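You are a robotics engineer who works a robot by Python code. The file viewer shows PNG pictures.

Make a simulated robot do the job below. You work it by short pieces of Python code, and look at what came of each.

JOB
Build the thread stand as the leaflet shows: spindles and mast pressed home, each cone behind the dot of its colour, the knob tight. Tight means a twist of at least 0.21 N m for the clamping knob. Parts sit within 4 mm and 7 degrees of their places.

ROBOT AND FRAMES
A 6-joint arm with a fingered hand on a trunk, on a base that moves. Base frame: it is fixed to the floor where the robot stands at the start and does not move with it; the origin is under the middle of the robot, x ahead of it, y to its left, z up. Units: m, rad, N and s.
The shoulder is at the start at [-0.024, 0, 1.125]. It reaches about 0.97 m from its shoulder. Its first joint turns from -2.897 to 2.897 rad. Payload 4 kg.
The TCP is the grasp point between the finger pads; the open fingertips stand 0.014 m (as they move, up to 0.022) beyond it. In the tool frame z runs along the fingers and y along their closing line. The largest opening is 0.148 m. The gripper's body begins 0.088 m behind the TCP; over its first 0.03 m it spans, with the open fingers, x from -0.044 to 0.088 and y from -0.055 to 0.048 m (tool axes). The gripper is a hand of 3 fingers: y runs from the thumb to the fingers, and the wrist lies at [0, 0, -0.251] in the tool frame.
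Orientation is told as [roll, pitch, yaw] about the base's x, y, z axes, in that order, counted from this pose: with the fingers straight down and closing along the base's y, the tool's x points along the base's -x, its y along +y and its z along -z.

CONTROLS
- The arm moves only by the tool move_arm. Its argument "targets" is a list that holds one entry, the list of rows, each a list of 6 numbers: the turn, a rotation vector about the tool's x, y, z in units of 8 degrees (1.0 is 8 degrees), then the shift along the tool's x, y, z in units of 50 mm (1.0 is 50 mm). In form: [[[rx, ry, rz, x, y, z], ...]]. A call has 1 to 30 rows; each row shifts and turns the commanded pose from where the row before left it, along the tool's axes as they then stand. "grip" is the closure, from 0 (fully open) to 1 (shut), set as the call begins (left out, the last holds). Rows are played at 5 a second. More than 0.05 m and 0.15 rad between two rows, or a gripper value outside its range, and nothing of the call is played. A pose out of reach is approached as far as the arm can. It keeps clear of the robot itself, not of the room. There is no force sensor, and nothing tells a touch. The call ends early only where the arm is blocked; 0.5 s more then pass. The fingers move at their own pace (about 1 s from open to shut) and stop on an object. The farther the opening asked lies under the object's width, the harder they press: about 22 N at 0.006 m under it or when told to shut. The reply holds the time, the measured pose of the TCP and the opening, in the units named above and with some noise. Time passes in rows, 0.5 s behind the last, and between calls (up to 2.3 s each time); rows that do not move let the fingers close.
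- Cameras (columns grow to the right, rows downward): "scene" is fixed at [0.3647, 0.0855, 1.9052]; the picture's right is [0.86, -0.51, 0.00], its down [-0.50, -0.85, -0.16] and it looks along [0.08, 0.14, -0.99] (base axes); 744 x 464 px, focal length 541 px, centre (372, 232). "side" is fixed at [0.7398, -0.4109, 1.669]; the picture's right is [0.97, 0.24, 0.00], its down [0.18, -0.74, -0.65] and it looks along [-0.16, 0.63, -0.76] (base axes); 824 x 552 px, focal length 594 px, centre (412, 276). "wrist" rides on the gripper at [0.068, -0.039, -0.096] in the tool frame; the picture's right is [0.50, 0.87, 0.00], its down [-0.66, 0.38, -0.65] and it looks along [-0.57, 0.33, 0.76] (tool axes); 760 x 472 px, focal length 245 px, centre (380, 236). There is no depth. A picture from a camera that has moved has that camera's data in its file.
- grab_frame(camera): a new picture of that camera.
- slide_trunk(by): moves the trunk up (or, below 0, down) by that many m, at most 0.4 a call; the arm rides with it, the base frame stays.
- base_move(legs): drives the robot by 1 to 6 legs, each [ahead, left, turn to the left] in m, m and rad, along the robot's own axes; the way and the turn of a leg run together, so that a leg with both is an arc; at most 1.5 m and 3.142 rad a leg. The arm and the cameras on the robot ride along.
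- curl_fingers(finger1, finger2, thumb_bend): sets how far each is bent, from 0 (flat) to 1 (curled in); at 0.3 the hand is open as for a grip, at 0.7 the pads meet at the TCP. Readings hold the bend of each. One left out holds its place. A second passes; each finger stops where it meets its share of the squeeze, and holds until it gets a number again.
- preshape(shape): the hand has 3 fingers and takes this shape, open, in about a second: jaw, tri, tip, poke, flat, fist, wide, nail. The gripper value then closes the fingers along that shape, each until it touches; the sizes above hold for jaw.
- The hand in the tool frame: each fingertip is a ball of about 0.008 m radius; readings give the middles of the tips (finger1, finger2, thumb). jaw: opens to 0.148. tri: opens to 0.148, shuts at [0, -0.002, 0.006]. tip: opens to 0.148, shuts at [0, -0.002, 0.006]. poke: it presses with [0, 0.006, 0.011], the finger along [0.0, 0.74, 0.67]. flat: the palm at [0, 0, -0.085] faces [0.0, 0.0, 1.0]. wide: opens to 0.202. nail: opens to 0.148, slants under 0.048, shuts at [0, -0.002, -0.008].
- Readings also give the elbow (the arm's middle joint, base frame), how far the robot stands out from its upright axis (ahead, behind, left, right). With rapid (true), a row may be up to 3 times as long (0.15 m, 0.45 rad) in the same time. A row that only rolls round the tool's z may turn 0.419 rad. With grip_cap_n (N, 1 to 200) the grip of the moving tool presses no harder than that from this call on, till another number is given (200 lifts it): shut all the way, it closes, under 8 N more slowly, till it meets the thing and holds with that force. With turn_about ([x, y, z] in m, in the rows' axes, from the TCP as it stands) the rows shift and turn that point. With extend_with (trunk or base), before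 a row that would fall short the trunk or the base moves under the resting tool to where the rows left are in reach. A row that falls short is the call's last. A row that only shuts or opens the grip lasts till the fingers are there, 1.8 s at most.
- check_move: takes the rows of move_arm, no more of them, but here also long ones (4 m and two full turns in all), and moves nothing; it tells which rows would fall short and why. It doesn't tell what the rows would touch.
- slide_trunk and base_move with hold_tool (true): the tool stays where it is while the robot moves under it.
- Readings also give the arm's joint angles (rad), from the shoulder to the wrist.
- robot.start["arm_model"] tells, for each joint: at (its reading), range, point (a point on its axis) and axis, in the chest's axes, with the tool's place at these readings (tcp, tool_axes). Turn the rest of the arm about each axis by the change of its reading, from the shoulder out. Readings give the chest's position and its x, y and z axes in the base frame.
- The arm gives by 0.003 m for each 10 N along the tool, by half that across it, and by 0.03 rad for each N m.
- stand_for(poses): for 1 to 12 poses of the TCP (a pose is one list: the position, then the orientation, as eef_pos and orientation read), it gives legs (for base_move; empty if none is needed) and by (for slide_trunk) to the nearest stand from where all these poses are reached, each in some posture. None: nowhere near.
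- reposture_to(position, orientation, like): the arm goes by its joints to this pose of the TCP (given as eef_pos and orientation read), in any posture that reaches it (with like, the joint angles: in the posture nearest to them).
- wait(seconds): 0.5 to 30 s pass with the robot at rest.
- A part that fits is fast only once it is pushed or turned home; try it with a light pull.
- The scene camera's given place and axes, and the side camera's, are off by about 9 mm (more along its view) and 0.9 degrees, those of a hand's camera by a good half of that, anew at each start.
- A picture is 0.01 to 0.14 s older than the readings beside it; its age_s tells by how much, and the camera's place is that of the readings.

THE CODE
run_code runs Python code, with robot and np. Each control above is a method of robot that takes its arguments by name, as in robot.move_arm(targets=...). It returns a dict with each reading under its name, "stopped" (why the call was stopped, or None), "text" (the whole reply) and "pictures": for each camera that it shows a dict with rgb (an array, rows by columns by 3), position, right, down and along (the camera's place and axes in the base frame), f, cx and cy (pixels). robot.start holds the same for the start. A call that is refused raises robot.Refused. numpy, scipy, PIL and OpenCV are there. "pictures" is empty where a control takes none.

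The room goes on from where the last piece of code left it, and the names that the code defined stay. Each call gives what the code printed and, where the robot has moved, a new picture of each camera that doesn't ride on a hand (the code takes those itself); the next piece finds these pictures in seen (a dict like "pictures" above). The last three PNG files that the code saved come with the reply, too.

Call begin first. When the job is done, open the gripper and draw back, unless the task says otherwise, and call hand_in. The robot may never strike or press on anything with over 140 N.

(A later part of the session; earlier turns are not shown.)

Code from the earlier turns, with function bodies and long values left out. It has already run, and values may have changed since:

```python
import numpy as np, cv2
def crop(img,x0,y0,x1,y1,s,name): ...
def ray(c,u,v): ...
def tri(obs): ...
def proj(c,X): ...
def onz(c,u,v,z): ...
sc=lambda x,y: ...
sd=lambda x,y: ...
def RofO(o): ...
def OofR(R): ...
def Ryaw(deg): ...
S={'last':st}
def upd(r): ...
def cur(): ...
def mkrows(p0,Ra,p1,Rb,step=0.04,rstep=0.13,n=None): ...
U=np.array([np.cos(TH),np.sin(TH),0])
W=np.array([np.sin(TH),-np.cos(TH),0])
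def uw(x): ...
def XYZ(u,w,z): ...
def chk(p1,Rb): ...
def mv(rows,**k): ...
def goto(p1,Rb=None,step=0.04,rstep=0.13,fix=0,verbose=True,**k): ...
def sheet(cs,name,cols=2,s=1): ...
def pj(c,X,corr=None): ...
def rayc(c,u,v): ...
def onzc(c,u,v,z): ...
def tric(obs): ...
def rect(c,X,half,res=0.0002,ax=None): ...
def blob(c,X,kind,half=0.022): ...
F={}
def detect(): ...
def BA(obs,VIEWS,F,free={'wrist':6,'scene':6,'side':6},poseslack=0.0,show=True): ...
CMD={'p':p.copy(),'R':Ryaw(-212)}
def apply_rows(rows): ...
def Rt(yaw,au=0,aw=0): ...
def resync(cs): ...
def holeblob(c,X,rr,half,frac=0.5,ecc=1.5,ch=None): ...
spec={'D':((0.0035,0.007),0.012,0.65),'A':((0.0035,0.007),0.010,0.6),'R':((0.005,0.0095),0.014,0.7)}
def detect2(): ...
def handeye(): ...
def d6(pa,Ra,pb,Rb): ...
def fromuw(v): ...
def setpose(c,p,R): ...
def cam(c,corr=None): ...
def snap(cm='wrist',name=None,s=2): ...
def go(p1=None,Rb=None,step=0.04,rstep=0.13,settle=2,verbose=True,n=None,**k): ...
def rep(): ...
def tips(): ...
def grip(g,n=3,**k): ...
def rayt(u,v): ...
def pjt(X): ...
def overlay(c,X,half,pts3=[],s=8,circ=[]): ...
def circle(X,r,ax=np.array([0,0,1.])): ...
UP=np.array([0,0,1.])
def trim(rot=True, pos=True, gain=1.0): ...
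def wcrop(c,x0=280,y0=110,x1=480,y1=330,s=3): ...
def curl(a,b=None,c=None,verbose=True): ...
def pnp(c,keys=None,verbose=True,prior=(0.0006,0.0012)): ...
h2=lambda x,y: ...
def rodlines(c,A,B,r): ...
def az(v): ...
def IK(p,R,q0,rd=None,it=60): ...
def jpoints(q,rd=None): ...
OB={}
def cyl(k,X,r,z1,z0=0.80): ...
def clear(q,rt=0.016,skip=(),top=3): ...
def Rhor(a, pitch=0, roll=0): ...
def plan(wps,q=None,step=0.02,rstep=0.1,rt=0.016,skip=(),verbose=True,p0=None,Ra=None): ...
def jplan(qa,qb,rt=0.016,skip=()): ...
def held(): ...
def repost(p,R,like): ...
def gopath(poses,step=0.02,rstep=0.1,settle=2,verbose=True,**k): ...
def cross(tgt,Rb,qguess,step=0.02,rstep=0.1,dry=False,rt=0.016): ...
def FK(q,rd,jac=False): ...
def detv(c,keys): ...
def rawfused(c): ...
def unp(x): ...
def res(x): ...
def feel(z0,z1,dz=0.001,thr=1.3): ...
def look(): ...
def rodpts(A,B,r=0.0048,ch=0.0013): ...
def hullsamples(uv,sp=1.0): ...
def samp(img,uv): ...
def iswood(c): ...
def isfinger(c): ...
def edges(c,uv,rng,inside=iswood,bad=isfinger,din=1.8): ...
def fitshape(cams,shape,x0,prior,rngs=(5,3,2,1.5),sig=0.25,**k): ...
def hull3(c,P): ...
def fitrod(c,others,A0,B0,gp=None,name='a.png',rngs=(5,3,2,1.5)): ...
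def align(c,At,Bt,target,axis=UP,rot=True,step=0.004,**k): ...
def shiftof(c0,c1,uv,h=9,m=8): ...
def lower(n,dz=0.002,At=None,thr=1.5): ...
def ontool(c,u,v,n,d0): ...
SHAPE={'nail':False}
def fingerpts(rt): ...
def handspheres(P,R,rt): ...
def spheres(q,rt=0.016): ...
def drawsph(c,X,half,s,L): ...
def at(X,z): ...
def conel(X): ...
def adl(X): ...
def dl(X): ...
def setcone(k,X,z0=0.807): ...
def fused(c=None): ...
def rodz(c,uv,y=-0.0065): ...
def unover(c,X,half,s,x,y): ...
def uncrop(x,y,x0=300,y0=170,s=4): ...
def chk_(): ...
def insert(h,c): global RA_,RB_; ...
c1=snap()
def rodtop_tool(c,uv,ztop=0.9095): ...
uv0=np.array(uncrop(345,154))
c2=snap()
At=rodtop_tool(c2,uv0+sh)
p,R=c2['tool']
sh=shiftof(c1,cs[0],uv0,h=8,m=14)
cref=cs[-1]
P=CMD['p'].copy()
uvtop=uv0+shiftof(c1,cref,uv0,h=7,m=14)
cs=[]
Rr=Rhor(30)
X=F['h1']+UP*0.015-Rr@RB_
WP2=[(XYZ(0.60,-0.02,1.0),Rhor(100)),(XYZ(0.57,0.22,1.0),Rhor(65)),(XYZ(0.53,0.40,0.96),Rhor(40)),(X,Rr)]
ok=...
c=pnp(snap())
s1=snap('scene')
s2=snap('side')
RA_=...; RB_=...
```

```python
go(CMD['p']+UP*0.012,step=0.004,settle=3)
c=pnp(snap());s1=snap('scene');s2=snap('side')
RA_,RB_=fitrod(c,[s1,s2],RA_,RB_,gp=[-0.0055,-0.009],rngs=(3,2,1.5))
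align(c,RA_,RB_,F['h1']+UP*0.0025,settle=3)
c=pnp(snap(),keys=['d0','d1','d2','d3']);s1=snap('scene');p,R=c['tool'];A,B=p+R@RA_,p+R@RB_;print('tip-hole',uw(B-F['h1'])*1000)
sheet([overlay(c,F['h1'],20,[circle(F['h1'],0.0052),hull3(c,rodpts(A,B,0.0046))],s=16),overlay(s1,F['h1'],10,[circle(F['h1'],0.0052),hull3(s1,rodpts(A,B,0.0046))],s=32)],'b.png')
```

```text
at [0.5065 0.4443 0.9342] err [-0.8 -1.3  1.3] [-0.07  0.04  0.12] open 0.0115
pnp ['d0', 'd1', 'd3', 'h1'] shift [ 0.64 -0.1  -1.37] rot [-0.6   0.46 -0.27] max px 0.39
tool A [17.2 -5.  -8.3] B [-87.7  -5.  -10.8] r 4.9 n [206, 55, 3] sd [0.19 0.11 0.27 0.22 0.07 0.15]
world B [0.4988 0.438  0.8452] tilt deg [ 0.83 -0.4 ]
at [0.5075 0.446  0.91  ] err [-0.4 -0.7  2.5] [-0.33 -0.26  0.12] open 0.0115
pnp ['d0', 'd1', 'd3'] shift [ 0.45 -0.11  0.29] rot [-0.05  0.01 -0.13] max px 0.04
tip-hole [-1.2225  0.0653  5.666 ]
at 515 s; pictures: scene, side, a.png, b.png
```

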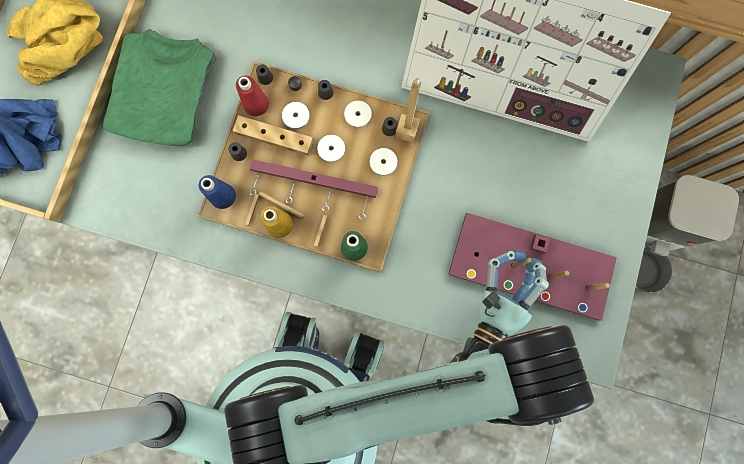

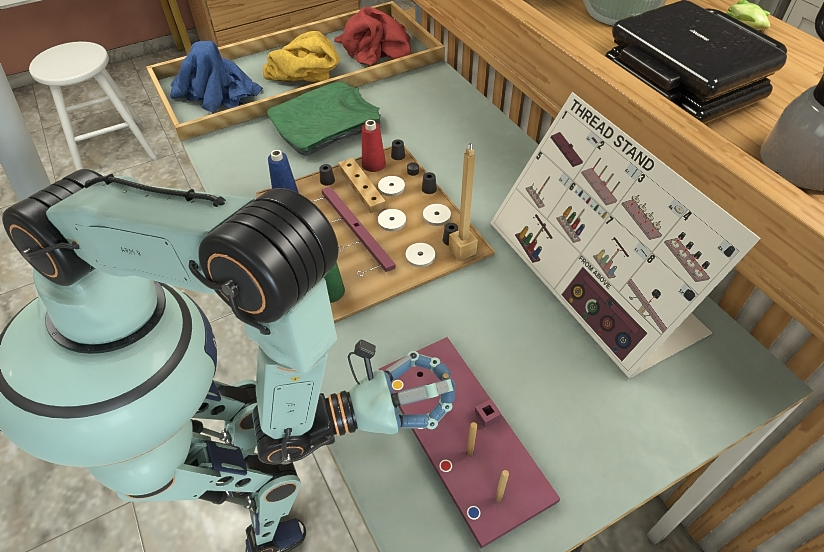

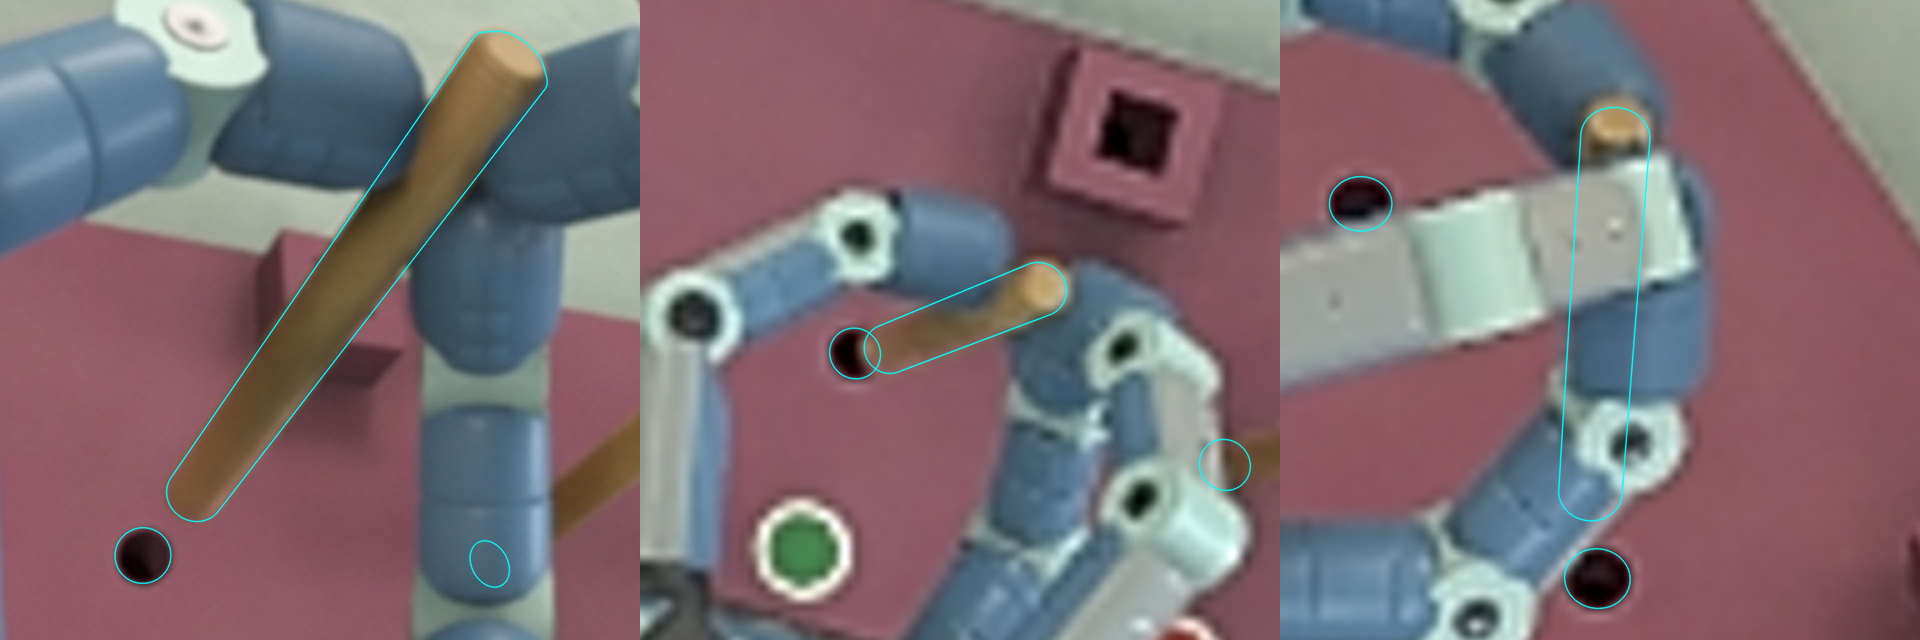

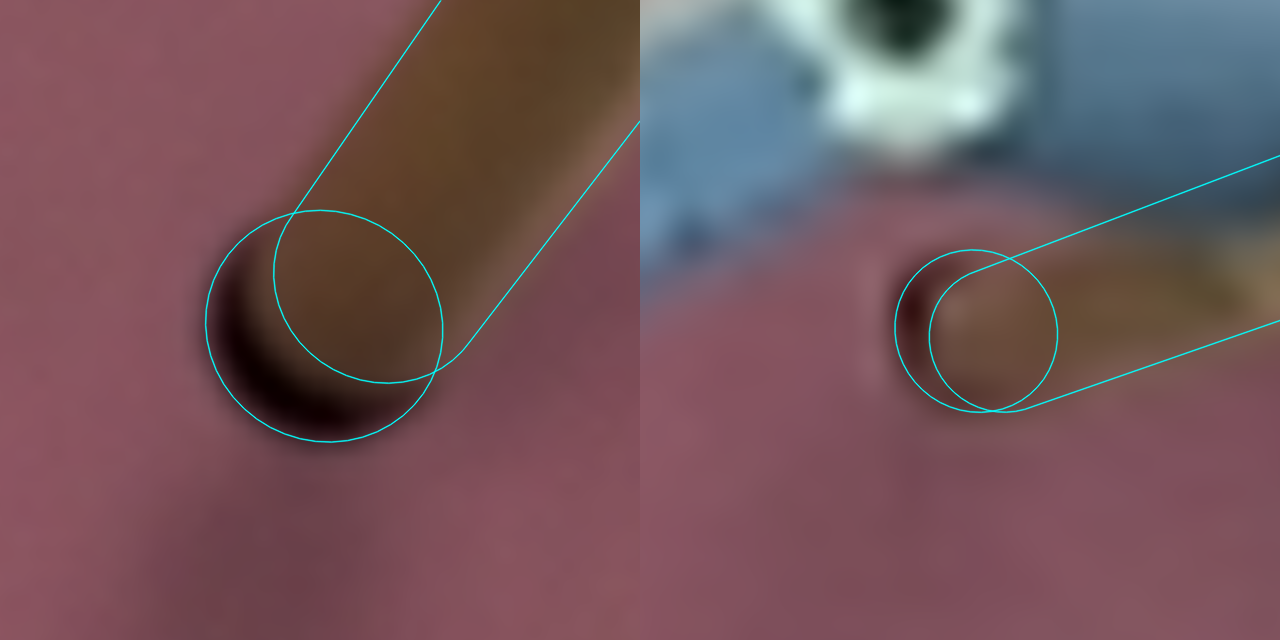

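```python
go(CMD['p']+U*0.0004,step=0.002,settle=1)
cs=lower(7,thr=1.8)
if len(cs)==8: cs+=lower(6,dz=0.001,thr=1.0)[1:]
sheet([wcrop(c,280,180,440,350,2) for c in cs],'a.png',cols=6)
p,R=cs[-1]['tool'];print('bottom at',uw(p+R@RB_))
```

```text
at [0.5077 0.4468 0.9102] err [-0.5  0.1  2.8] [-0.34 -0.29  0.01] open 0.0115
1 [ 0.4  0.2 -0.1 -0.  -0.  -0. ] top shift px [ 0. -0.] 0.0115
2 [ 0.6 -0.1 -0.7 -0.   0.   0.1] top shift px [ 0. -0.] 0.0115
3 [ 0.8 -0.1 -0.2 -0.   0.1  0. ] top shift px [-0.  0.] 0.0115
4 [ 1.  -0.1 -0.6 -0.   0.   0.1] top shift px [ 0. -0.] 0.0115
5 [ 0.8 -0.4 -0.2 -0.   0.   0.1] top shift px [ 0. -0.] 0.0115
6 [ 0.7 -0.3 -0.7  0.   0.  -0. ] top shift px [ 0. -0.] 0.0115
7 [ 0.8 -0.4 -0.6 -0.   0.   0. ] top shift px [ 0. -0.] 0.0115
1 [ 0.2  0.6 -0.5  0.   0.  -0.1] top shift px [0.1 0. ] 0.0115
2 [-0.4  0.2 -0.5  0.  -0.  -0.1] top shift px [0.1 0. ] 0.0115
3 [ 0.2  0.   0.   0.  -0.   0. ] top shift px [0. 0.] 0.0115
4 [-0.1  0.1  0.3  0.   0.  -0. ] top shift px [ 0.2 -0.2] 0.0115
5 [-0.5 -0.2  0.7  0.   0.  -0. ] top shift px [ 0.5 -0.6] 0.0115
6 [-0.4 -0.1  0.7  0.   0.  -0.1] top shift px [ 1.3 -1.8] 0.0115
bottom at [0.4996 0.4389 0.8027]
at 522 s; pictures: scene, side, a.png
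```

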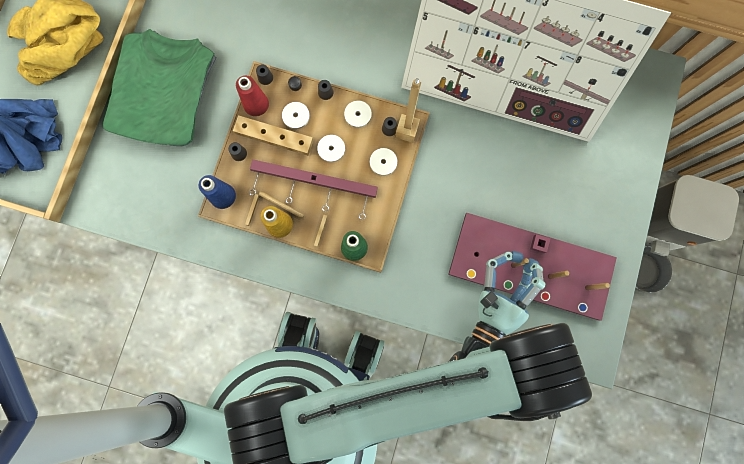

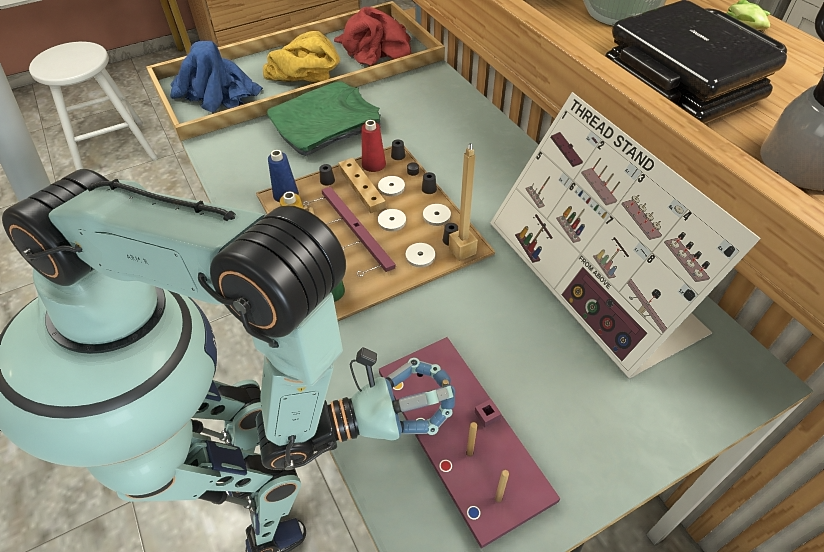

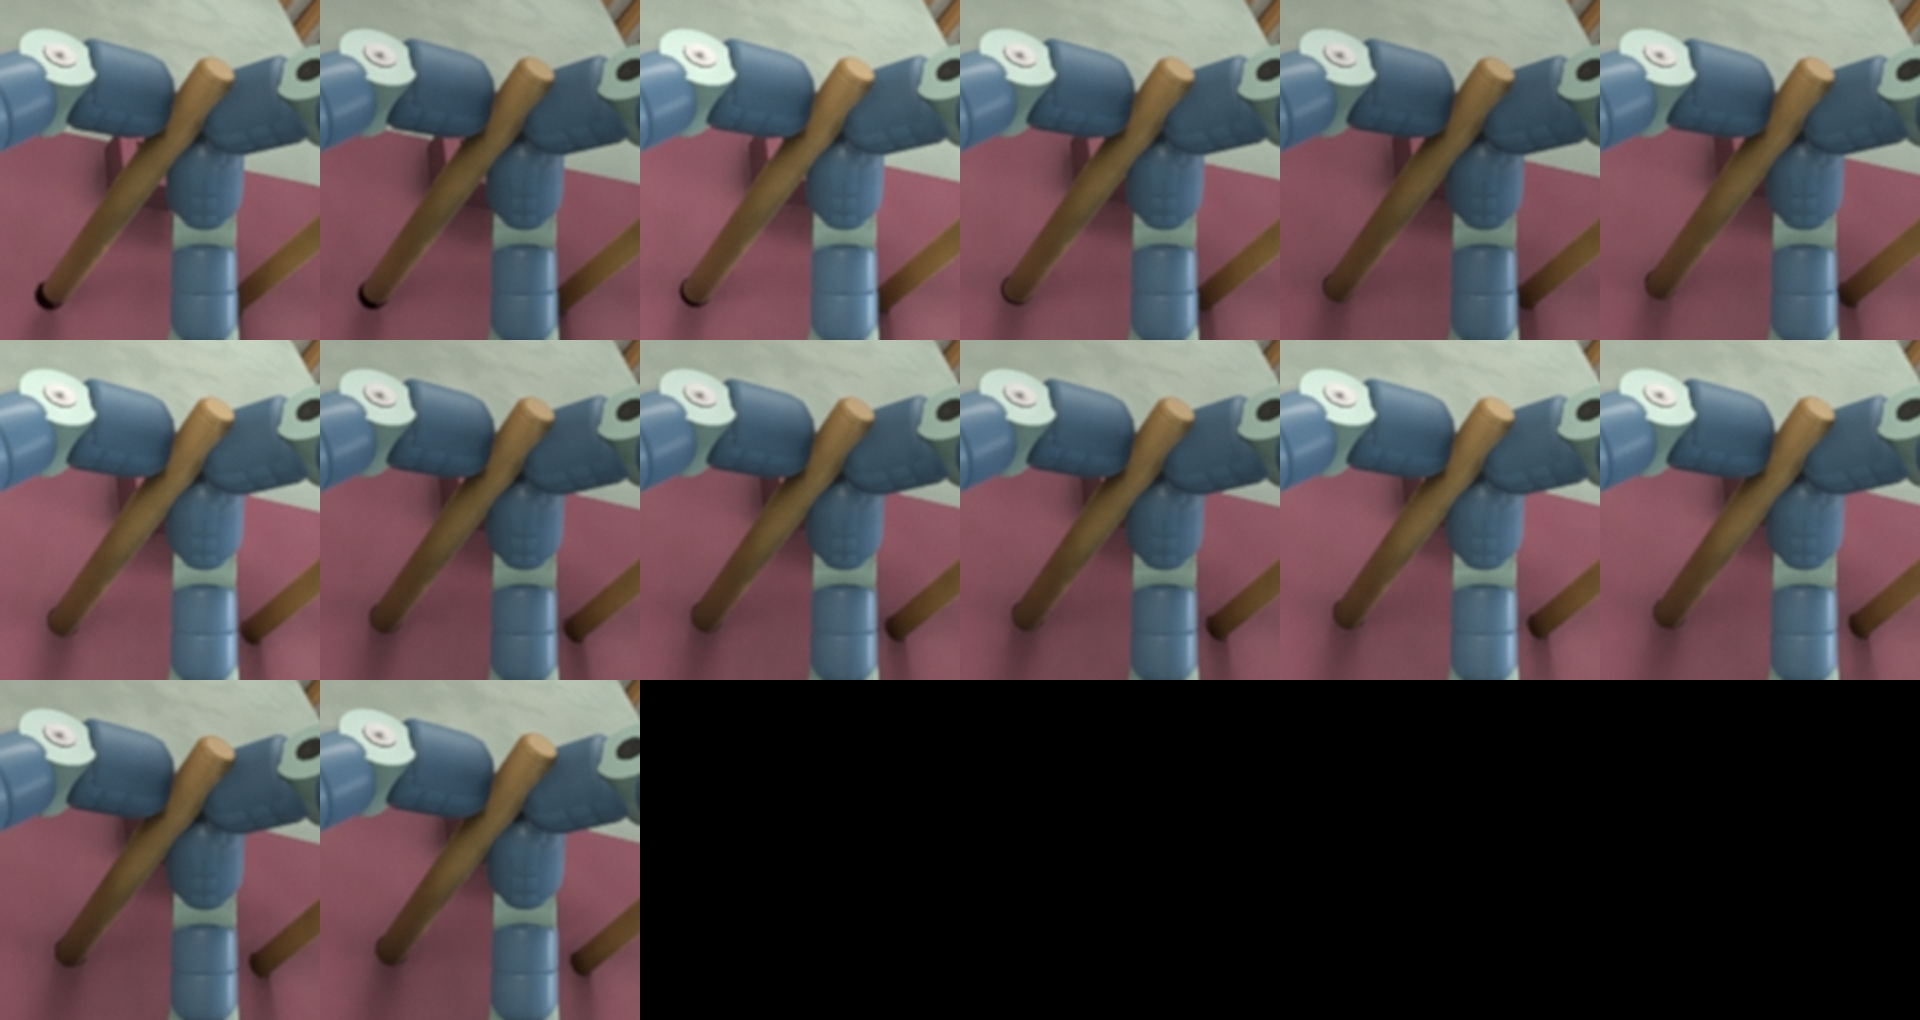

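```python
go(CMD['p']+UP*0.0015,step=0.002,settle=1);grip(0.8,n=5)
go(CMD['p']-CMD['R'][:,2]*0.025,step=0.008);go(CMD['p']+UP*0.13,step=0.02);cyl('P1',F['h1'],0.006,0.912)
plan([(XYZ(0.58,0.55,1.08),Rhor(2))],rt=0.022);go(XYZ(0.58,0.55,1.08),Rhor(2),step=0.03)
cross(XYZ(0.60,0.48,1.07),Ryaw(-175),[0.68,0.6,0,1.3,0.1,1.1,1.49],step=0.03,rstep=0.13,rt=0.022)
```

```text
at [0.5081 0.4465 0.8919] err [-0.2 -0.2  3. ] [-0.34 -0.26  0.02] open 0.0115
grip 0.8 open 0.0291 bend [0.67, 0.67, 0.55] tips [[18.9, 11.6, -8.2], [-19.1, 10.8, -7.5], [-0.5, -23.1, -8.2]]
at [0.4843 0.4408 0.8913] err [ 0.3 -0.4  2.7] [-0.4  -0.3   0.02] open 0.0291
at [0.4839 0.4409 1.0215] err [ 0.  -0.3  2.8] [-0.29 -0.32 -0.03] open 0.0291
[0.58 0.55 1.08] q [ 0.81  0.55  2.21 -0.1  -1.29  1.69] ikerr 0.0 dq 0.11 [(('f1', 'P1'), 72), (('f1', 'P2'), 74), (('f2', 'P1'), 106)]
at [0.5803 0.548  1.0832] err [ 0.3 -2.   3.2] [-0.02 -0.05  0.21] open 0.0291
[[0.58, 0.548, 1.082], [0.609, 0.582, 1.042], [0.626, 0.597, 1.014], [0.633, 0.593, 1.0], [0.63, 0.57, 1.004], [0.619, 0.53, 1.027], [0.6, 0.48, 1.07]]
[(('f1', 'P3'), 88), (('f1', 'P2'), 100), (('hand', 'P2'), 122), (('hand', 'P1'), 128)]
at [0.6292 0.5977 1.008 ] err [-0.6 -0.5  1. ] [-0.17 -0.35 -0.03] open 0.029
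[0.761, 0.559, 0.0, 1.81, -0.003, -0.276, 1.595]
at [0.6315 0.5793 1.0009] err [-0.5  0.4 -0.1] [0.01 0.05 0.15] open 0.029
[0.742, 0.571, 0.0, 1.587, 0.03, 0.276, 1.562]
at [0.5999 0.4808 1.0693] err [-0.1  0.8 -0.7] [0.23 0.01 0.19] open 0.029
[0.702, 0.59, 0.0, 1.187, 0.093, 1.267, 1.499]
at 534 s; pictures: scene, side
```

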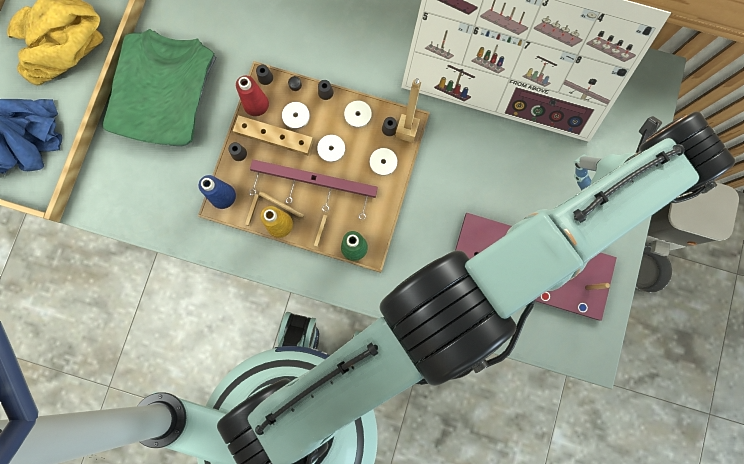

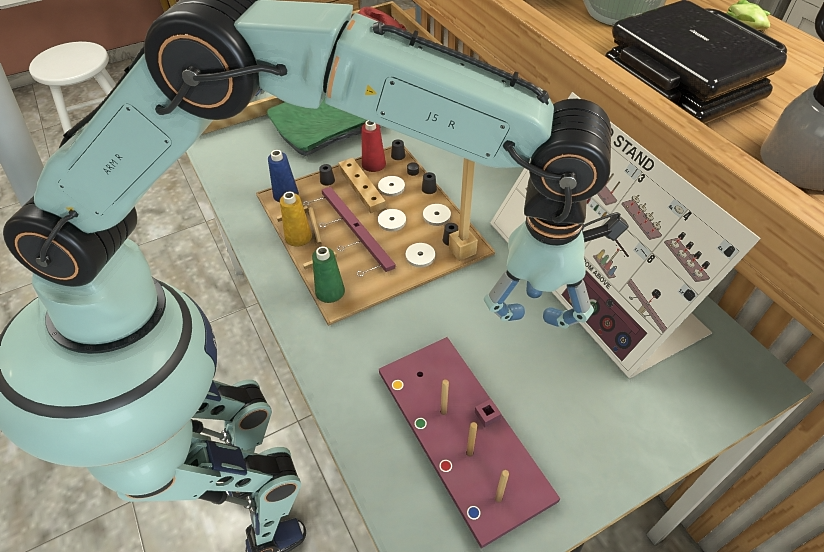

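```python
upd(robot.preshape(shape='tri'));SHAPE['nail']=False
WP=[(XYZ(0.52,0.35,1.05),Ryaw(-120)),(XYZ(0.48,0.05,1.02),Ryaw(-107)),(F['Y']+UP*0.04,Ryaw(-107))]
plan(WP+[(at(F['Y'],0.893),None)],rt=0.041,skip=('cY',))
gopath(WP,step=0.04,rstep=0.13,grip=0.55);trim(gain=0.8);go(F['Y']+UP*0.035,Ryaw(-107),settle=3)
c=snap(name='a.png');b=holeblob(c,F['Y'],*spec['Y']);print(uw(b[0]-F['Y'])*1000 if b else None,held())
```

```text
[0.52 0.35 1.05] q [0.59 0.23 1.83 0.09 0.97 0.63] ikerr 0.0 dq 0.09 [(('f1', 'P1'), 133), (('f0', 'P1'), 151), (('f1', 'P2'), 156)]
[0.48 0.05 1.02] q [-0.16  0.01  2.22 -0.03  0.78  1.22] ikerr 0.0 dq 0.06 [(('f1', 'cG9'), 90), (('f2', 'cG9'), 99), (('f1', 'cG4'), 100)]
[ 0.449 -0.048  0.959] q [-0.45  0.14  2.29 -0.1   0.59  1.58] ikerr 0.0 dq 0.06 [(('f1', 'cG9'), 83), (('f1', 'cG4'), 88), (('f2', 'cB4'), 89)]
[ 0.449 -0.048  0.893] q [-0.44  0.31  2.32 -0.15  0.39  1.61] ikerr 0.0 dq 0.05 [(('f2', 'cB4'), 70), (('f2', 'cB3'), 73), (('cam', 'cB9'), 76)]
at [ 0.449  -0.0476  0.955 ] err [-0.3  0.7 -3.7] [-0.13 -0.19 -0.16] open 0.0666
at [ 0.4495 -0.0485  0.954 ] err [ 0.2 -0.2  0.3] [ 0.18  0.35 -0.12] open 0.0666
[-0.8584 -0.6588 -0.    ] (0.0666, [[36.2, 20.5, 6.3], [-36.4, 20.3, 6.0], [1.2, -40.2, 6.1]])
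at 540 s; pictures: scene, side, a.png
```

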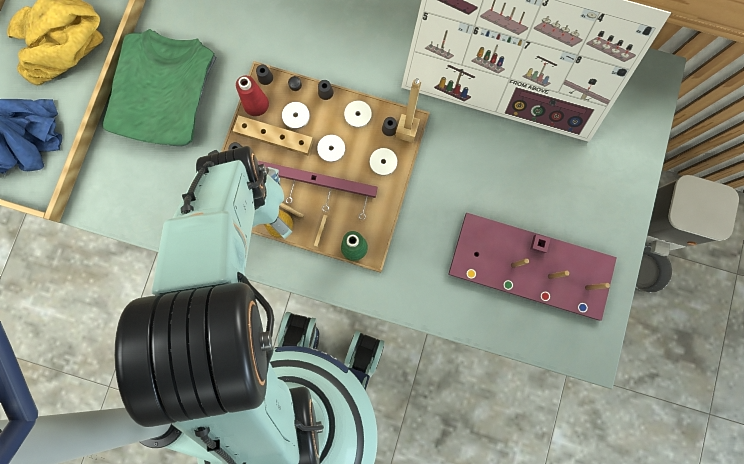

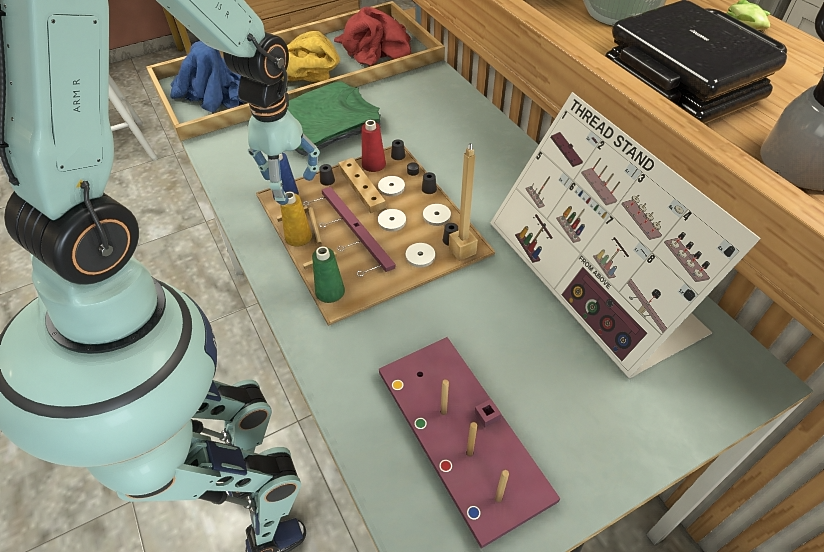

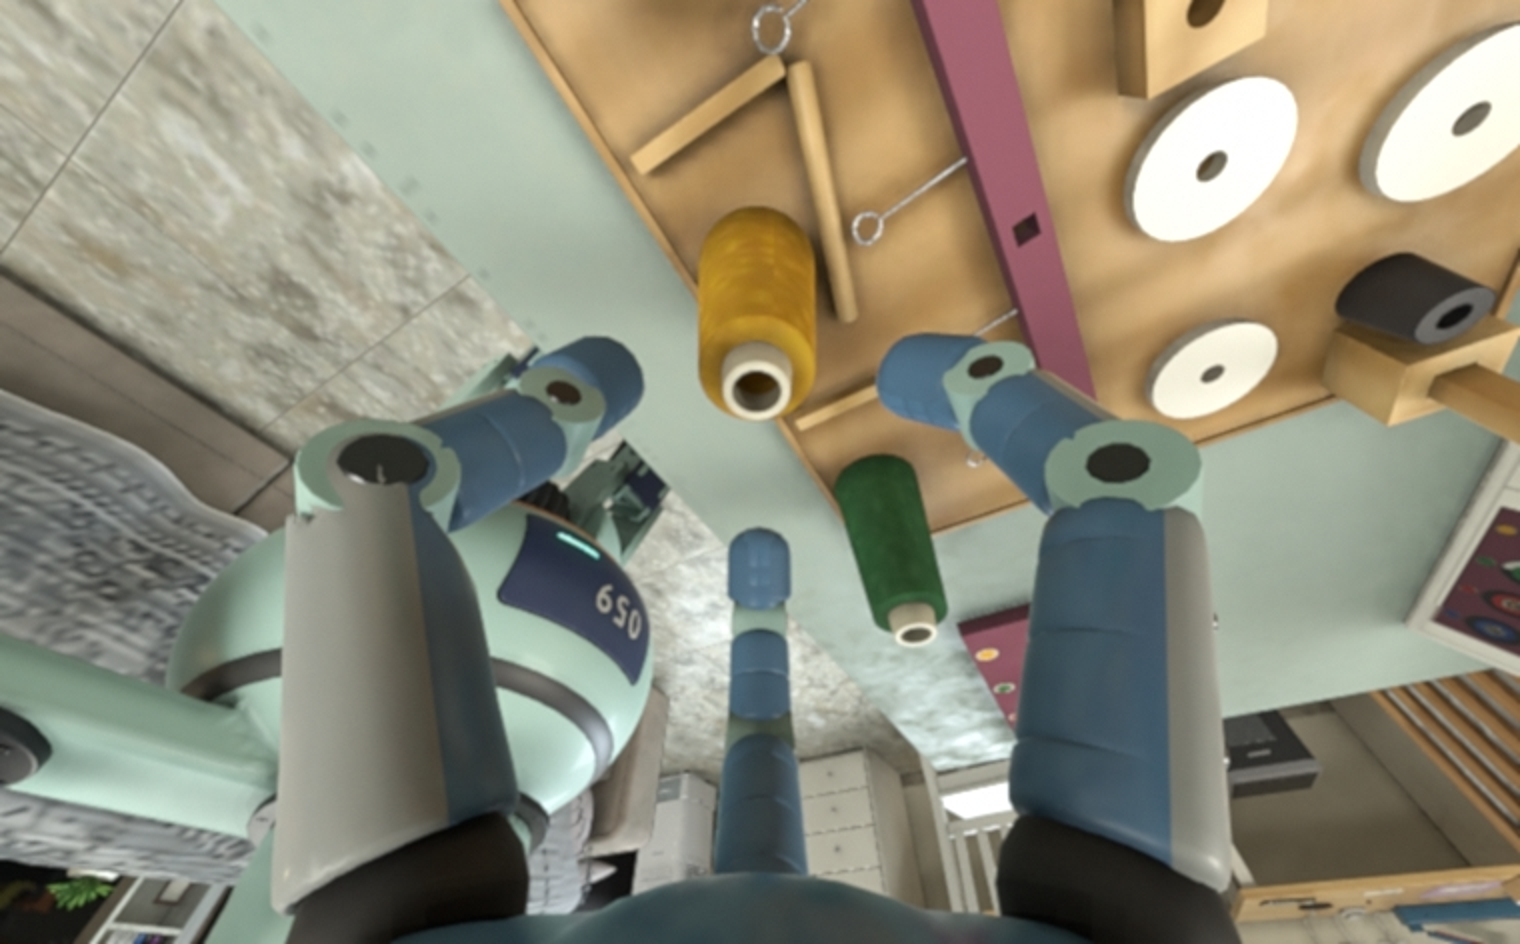

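```python
cY0=c
go(at(F['Y']-U*0.0006-W*0.0005,0.891),step=0.015,settle=3);cs=[snap()]
grip(0.68,n=4);grip(1.0,n=7,grip_cap_n=10);cs.append(snap())
P=CMD['p'].copy()
go(P+UP*0.01,step=0.003);cs.append(snap());print(held())
gopath([(P+UP*0.02,None),(P+UP*0.01,None),(P+UP*0.02,None),(P+UP*0.01,None)],step=0.005);cs.append(snap());print(held())
sheet([wcrop(c,270,110,490,360,2) for c in cs],'a.png',cols=4)
```

```text
at [ 0.4484 -0.049   0.8924] err [-0.2 -0.2  1.4] [ 0.12  0.35 -0.12] open 0.0666
grip 0.68 open 0.0466 bend [0.57, 0.57, 0.58] tips [[26.5, 15.5, 6.0], [-26.7, 15.8, 6.6], [0.1, -30.6, 5.8]]
grip 1.0 open 0.0362 bend [0.61, 0.6, 0.61] tips [[21.8, 12.6, 4.3], [-23.3, 14.1, 5.9], [0.4, -24.5, 6.1]]
at [ 0.4485 -0.0494  0.9019] err [-0.2 -0.5  0.9] [ 0.12  0.29 -0.12] open 0.0362
(0.0362, [[21.8, 12.6, 4.3], [-23.3, 14.1, 5.9], [0.4, -24.5, 6.1]])
at [ 0.4496 -0.0486  0.9021] err [0.9 0.2 1.1] [ 0.17  0.35 -0.12] open 0.0362
(0.0362, [[21.8, 12.6, 4.3], [-23.1, 12.7, 5.8], [0.4, -24.5, 6.1]])
at 549 s; pictures: scene, side, a.png
```

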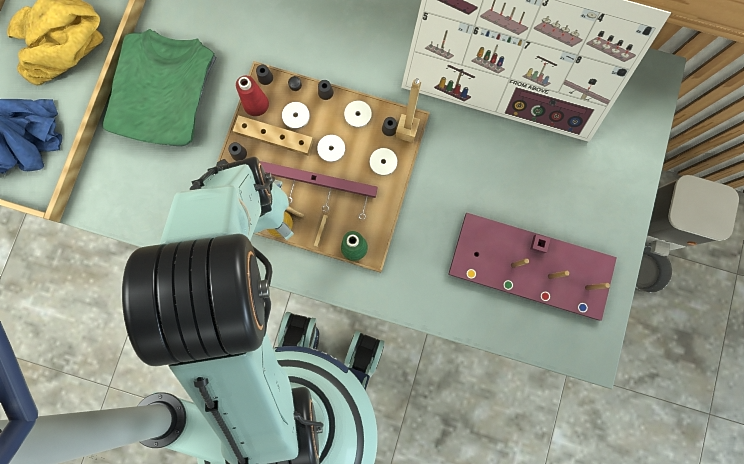

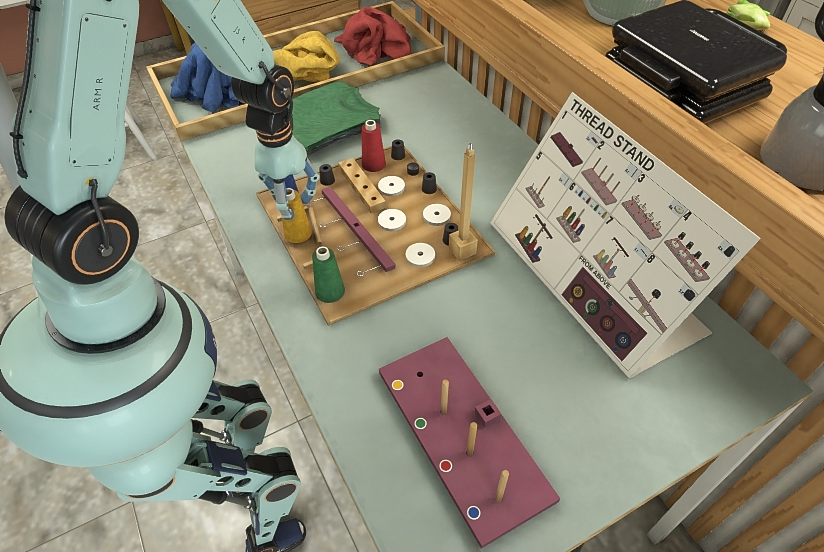

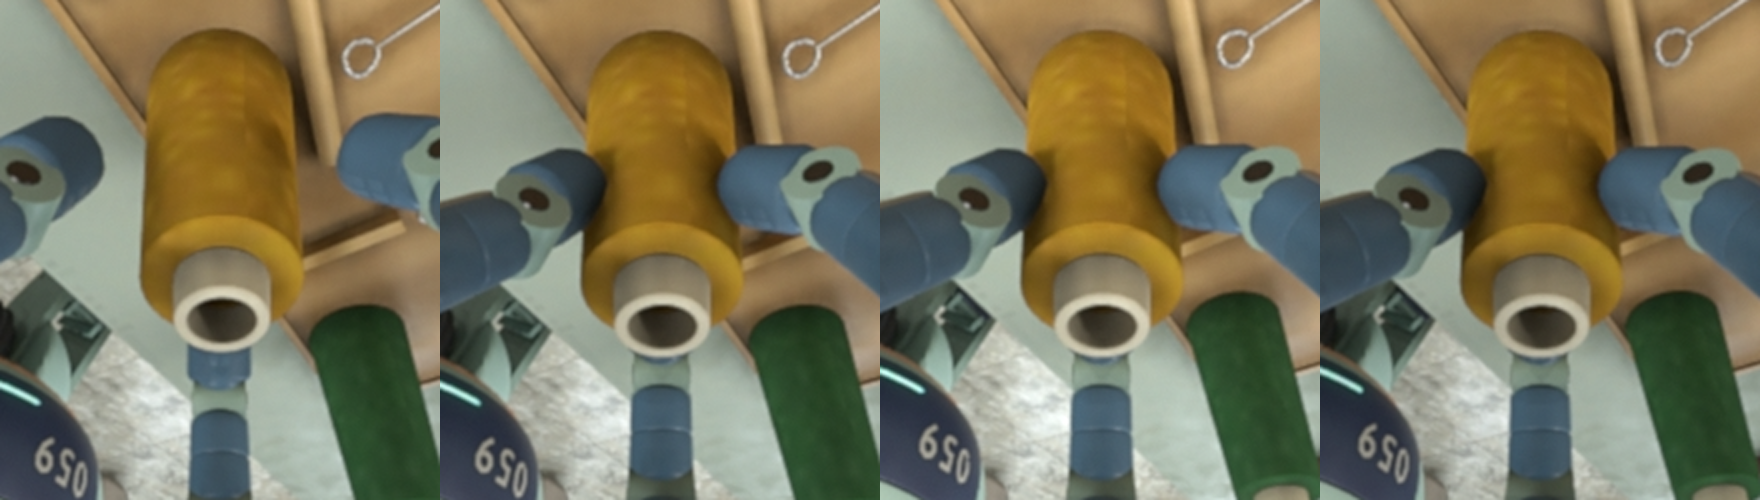

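```python
setcone('Y',None);YN=XYZ(0.725,0.335,0.9135)
WP=[(P+UP*0.035,None),(XYZ(0.56,0.04,0.926),None),(XYZ(0.585,0.24,0.926),None),(at(YN,0.915),Ryaw(-77)),(at(YN,0.895),None)]
plan(WP,rt=0.025)
gopath(WP[:2],step=0.012);print(held());gopath(WP[2:],step=0.015,rstep=0.08);print(held());trim(gain=0.7)
feel(0.891,0.882,thr=1.2)
c=snap(name='a.png')
```

```text
[ 0.449 -0.049  0.926] q [-0.45  0.22  2.31 -0.12  0.49  1.59] ikerr 0.0 dq 0.04 [(('f2', 'cB4'), 79), (('f2', 'cB9'), 84), (('f2', 'cB3'), 85)]
[0.56  0.04  0.926] q [-0.15  0.36  2.04 -0.03  0.61  1.21] ikerr 0.0 dq 0.06 [(('f1', 'cG4'), 69), (('f1', 'cG9'), 71), (('f1', 'cG3'), 78)]
[0.585 0.24  0.926] q [0.3  0.44 1.89 0.06 0.69 0.7 ] ikerr 0.0 dq 0.05 [(('cam', 'mast'), 52), (('f0', 'mast'), 60), (('f1', 'cG4'), 75)]
[0.725 0.335 0.915] q [0.37 0.83 1.15 0.06 1.04 0.12] ikerr 0.0 dq 0.11 [(('cam', 'mast'), 23), (('f0', 'mast'), 80), (('hand', 'mast'), 84)]
[0.725 0.335 0.895] q [0.37 0.86 1.15 0.06 1.   0.12] ikerr 0.0 dq 0.02 [(('cam', 'mast'), 56), (('f2', 'table'), 82), (('f1', 'table'), 82)]
at [0.5596 0.0399 0.9269] err [-0.4 -0.1  0.9] [ 0.15  0.29 -0.06] open 0.0365
(0.0365, [[21.8, 12.6, 4.3], [-23.0, 13.7, 5.6], [0.4, -24.5, 6.1]])
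at [0.7255 0.3344 0.8962] err [ 0.5 -0.6  1.2] [-0.02  0.27  0.12] open 0.0364
(0.0364, [[21.8, 12.6, 4.3], [-22.1, 12.5, 4.8], [0.4, -24.5, 6.1]])
0.891 [-0.3  0.3  0.6 -0.   0.1  0. ] 0.0364
0.89 [0.  0.2 0.8 0.  0.  0. ] 0.0364
0.889 [ 0.3  0.1  0.6 -0.   0.1  0. ] 0.0364
0.888 [ 0.6  0.3  0.6 -0.   0.1  0. ] 0.0364
0.887 [-0.2  0.3  0.3 -0.   0.1  0. ] 0.0364
0.886 [-0.2  0.1  0.6  0.  -0.   0. ] 0.0364
0.885 [-0.4  0.8  1.6  0.  -0.   0. ] 0.0364
at 564 s; pictures: scene, side, a.png
```

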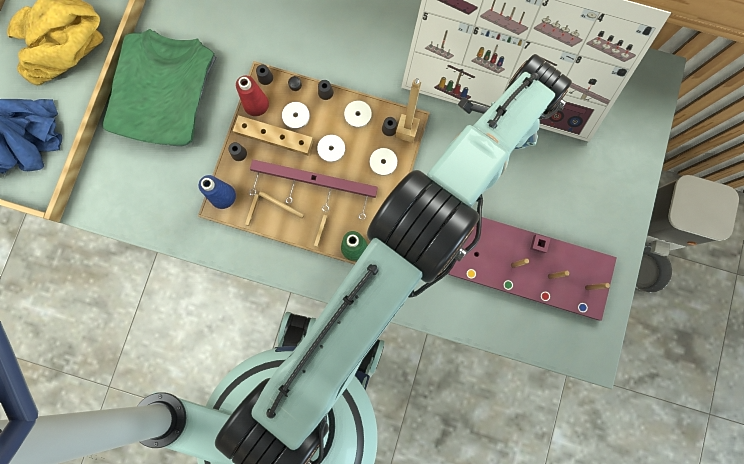

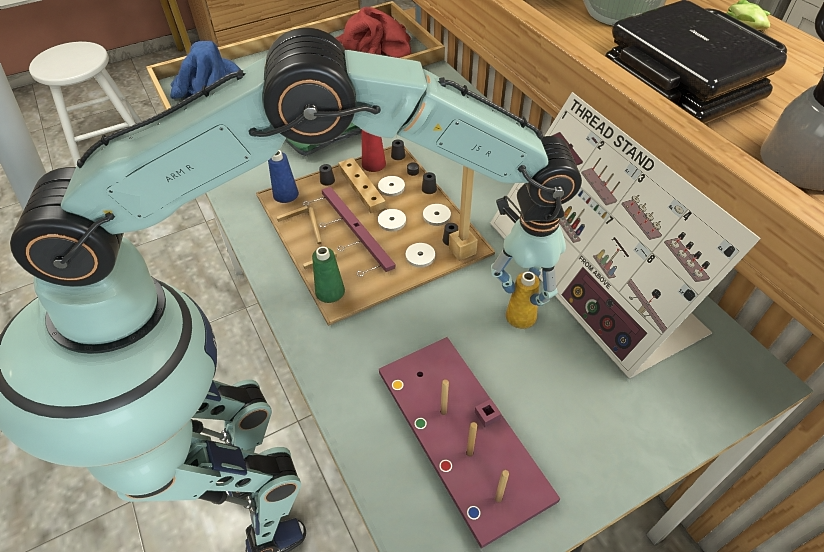

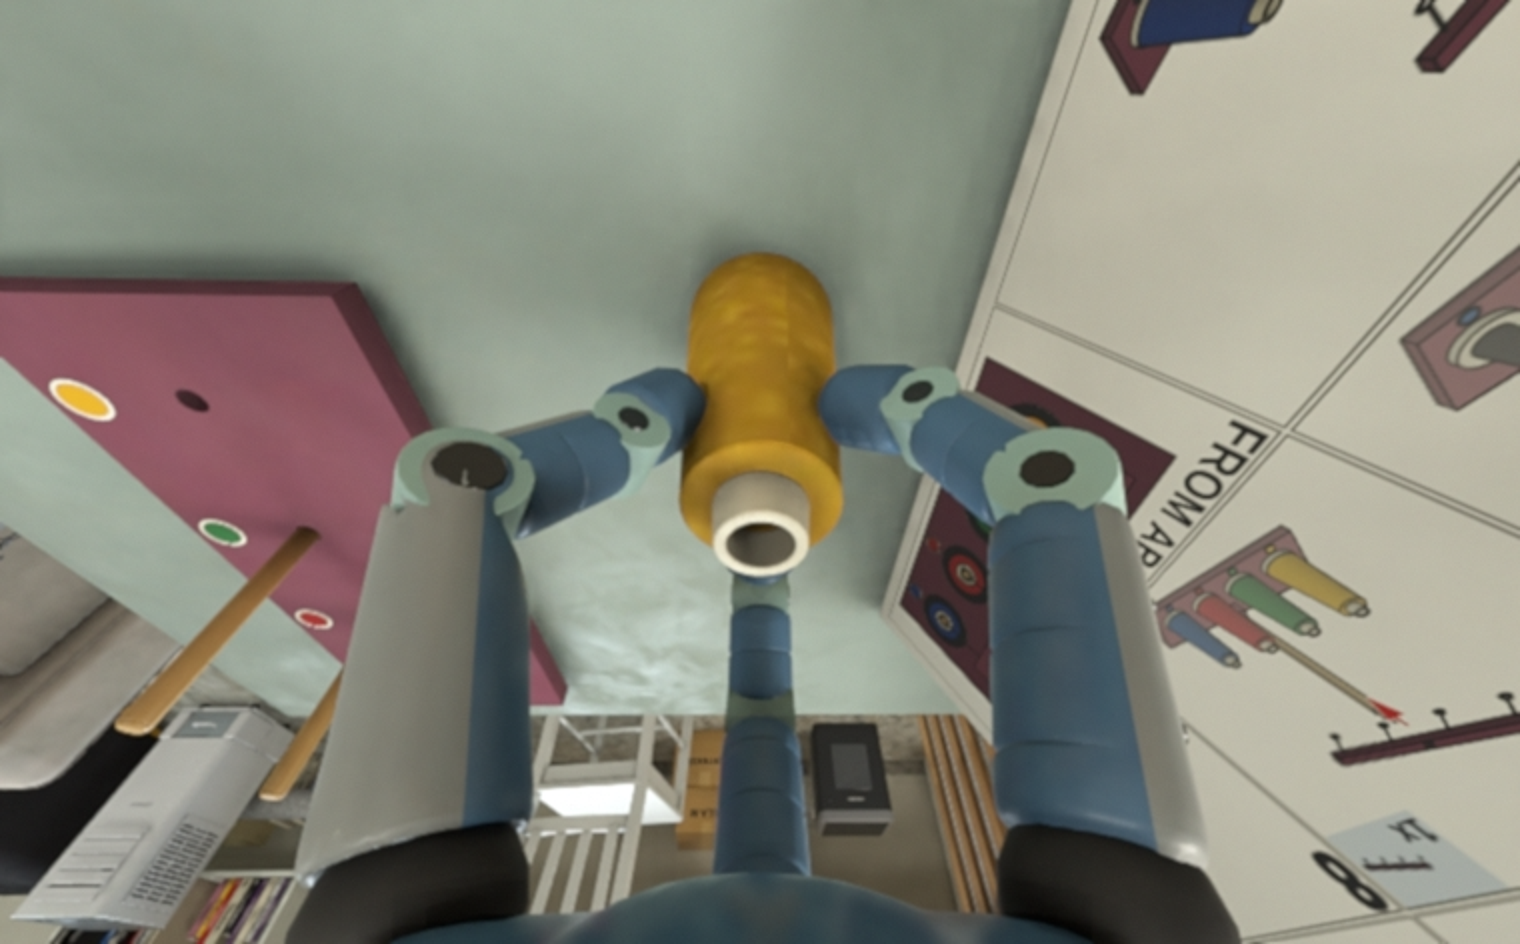

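```python
import inspect
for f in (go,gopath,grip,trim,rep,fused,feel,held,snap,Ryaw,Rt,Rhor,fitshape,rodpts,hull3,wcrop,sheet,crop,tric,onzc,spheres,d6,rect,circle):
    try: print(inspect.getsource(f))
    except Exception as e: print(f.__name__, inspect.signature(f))
grip(0.52,n=6)
print(S['last']['opening'])
go(CMD['p']+UP*0.09,step=0.012)
F['Y']=XYZ(0.725,0.335,0.9135);setcone('Y',F['Y'],0.802)
```

```text
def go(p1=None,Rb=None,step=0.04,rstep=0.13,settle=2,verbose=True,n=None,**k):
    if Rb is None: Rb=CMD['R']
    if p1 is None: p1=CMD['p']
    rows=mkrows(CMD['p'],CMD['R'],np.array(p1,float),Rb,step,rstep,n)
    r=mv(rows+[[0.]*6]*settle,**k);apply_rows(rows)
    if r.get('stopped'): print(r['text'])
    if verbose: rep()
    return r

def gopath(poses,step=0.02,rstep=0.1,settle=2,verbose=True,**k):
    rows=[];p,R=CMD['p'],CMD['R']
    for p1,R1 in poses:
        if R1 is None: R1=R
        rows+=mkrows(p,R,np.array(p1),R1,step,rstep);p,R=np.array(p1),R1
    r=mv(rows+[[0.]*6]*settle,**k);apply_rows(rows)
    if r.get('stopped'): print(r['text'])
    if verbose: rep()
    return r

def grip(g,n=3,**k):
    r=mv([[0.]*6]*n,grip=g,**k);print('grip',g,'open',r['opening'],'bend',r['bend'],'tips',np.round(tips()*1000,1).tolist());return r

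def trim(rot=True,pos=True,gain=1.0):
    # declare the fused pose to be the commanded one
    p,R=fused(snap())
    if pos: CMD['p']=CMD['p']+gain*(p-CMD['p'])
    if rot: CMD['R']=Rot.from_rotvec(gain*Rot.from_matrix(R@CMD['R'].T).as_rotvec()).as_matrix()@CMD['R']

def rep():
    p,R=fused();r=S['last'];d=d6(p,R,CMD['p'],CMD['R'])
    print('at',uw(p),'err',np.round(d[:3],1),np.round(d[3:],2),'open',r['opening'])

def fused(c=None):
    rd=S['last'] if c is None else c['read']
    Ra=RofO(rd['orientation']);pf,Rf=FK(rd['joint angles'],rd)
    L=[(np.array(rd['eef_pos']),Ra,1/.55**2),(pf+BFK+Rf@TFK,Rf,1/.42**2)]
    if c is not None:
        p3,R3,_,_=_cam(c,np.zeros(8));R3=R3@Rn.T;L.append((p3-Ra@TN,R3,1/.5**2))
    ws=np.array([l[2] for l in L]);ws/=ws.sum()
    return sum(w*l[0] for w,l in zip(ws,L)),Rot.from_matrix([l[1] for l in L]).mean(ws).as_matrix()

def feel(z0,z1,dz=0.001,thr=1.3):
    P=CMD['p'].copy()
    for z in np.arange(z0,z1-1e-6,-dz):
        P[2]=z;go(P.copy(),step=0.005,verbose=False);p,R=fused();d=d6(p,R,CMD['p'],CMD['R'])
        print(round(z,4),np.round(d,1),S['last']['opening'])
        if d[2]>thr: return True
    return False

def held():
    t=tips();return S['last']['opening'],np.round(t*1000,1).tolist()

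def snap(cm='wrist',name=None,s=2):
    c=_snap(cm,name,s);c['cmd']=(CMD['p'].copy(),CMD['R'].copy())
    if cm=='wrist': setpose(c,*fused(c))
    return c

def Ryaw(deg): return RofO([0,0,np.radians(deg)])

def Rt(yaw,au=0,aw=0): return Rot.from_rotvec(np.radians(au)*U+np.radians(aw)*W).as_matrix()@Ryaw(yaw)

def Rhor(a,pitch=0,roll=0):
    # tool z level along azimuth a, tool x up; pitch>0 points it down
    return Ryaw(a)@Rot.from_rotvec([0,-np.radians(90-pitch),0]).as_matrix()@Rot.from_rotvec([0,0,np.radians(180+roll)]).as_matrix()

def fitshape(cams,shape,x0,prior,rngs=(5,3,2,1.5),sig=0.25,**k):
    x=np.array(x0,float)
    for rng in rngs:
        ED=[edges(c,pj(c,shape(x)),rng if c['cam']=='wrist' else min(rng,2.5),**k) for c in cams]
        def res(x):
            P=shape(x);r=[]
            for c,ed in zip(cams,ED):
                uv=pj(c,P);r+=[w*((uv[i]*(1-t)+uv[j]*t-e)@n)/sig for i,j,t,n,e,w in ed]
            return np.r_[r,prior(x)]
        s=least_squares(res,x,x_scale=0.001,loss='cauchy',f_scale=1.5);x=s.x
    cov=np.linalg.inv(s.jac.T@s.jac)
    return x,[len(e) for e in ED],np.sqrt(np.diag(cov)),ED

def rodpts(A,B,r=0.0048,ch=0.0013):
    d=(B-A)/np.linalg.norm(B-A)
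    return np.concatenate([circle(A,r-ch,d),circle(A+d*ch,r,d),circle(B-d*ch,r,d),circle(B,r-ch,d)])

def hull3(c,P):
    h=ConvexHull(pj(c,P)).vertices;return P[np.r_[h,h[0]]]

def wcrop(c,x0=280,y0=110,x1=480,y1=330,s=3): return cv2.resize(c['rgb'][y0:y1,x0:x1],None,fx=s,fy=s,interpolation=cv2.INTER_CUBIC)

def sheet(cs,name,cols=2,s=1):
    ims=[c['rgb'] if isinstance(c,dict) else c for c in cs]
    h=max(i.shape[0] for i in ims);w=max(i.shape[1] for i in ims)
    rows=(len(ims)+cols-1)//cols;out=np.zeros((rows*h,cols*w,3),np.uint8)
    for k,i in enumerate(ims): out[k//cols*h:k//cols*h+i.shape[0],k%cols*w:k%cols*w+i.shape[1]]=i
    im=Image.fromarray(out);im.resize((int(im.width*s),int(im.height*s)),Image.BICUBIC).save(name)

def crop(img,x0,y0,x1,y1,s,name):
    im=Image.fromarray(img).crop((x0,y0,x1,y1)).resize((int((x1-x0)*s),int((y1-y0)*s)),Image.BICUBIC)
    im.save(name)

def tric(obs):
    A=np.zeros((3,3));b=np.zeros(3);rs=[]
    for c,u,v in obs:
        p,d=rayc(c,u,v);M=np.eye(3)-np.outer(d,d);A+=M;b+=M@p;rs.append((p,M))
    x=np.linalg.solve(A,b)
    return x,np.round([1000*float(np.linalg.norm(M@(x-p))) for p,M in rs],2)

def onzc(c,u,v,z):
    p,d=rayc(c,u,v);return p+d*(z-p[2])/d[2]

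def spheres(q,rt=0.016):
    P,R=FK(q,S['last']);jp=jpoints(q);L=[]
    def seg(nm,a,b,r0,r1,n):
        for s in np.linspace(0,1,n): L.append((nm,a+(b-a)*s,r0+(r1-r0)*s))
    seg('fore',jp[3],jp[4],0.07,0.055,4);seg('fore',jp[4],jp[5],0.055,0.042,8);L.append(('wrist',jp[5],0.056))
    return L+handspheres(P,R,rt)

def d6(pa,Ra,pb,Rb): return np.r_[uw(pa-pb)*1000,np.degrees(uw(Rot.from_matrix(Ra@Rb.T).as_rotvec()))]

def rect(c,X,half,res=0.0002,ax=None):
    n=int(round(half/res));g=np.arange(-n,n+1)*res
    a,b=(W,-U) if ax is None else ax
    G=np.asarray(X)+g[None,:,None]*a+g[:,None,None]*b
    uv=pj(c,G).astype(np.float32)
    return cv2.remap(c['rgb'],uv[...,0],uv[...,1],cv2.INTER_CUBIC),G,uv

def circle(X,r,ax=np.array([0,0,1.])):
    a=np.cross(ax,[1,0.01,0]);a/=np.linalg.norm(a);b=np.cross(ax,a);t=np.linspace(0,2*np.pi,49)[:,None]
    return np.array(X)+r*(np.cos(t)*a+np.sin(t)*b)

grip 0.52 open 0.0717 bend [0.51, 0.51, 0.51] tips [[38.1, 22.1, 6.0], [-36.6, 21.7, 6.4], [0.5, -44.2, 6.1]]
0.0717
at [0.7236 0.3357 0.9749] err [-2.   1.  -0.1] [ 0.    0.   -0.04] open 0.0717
at 568 s; pictures: scene, side
```

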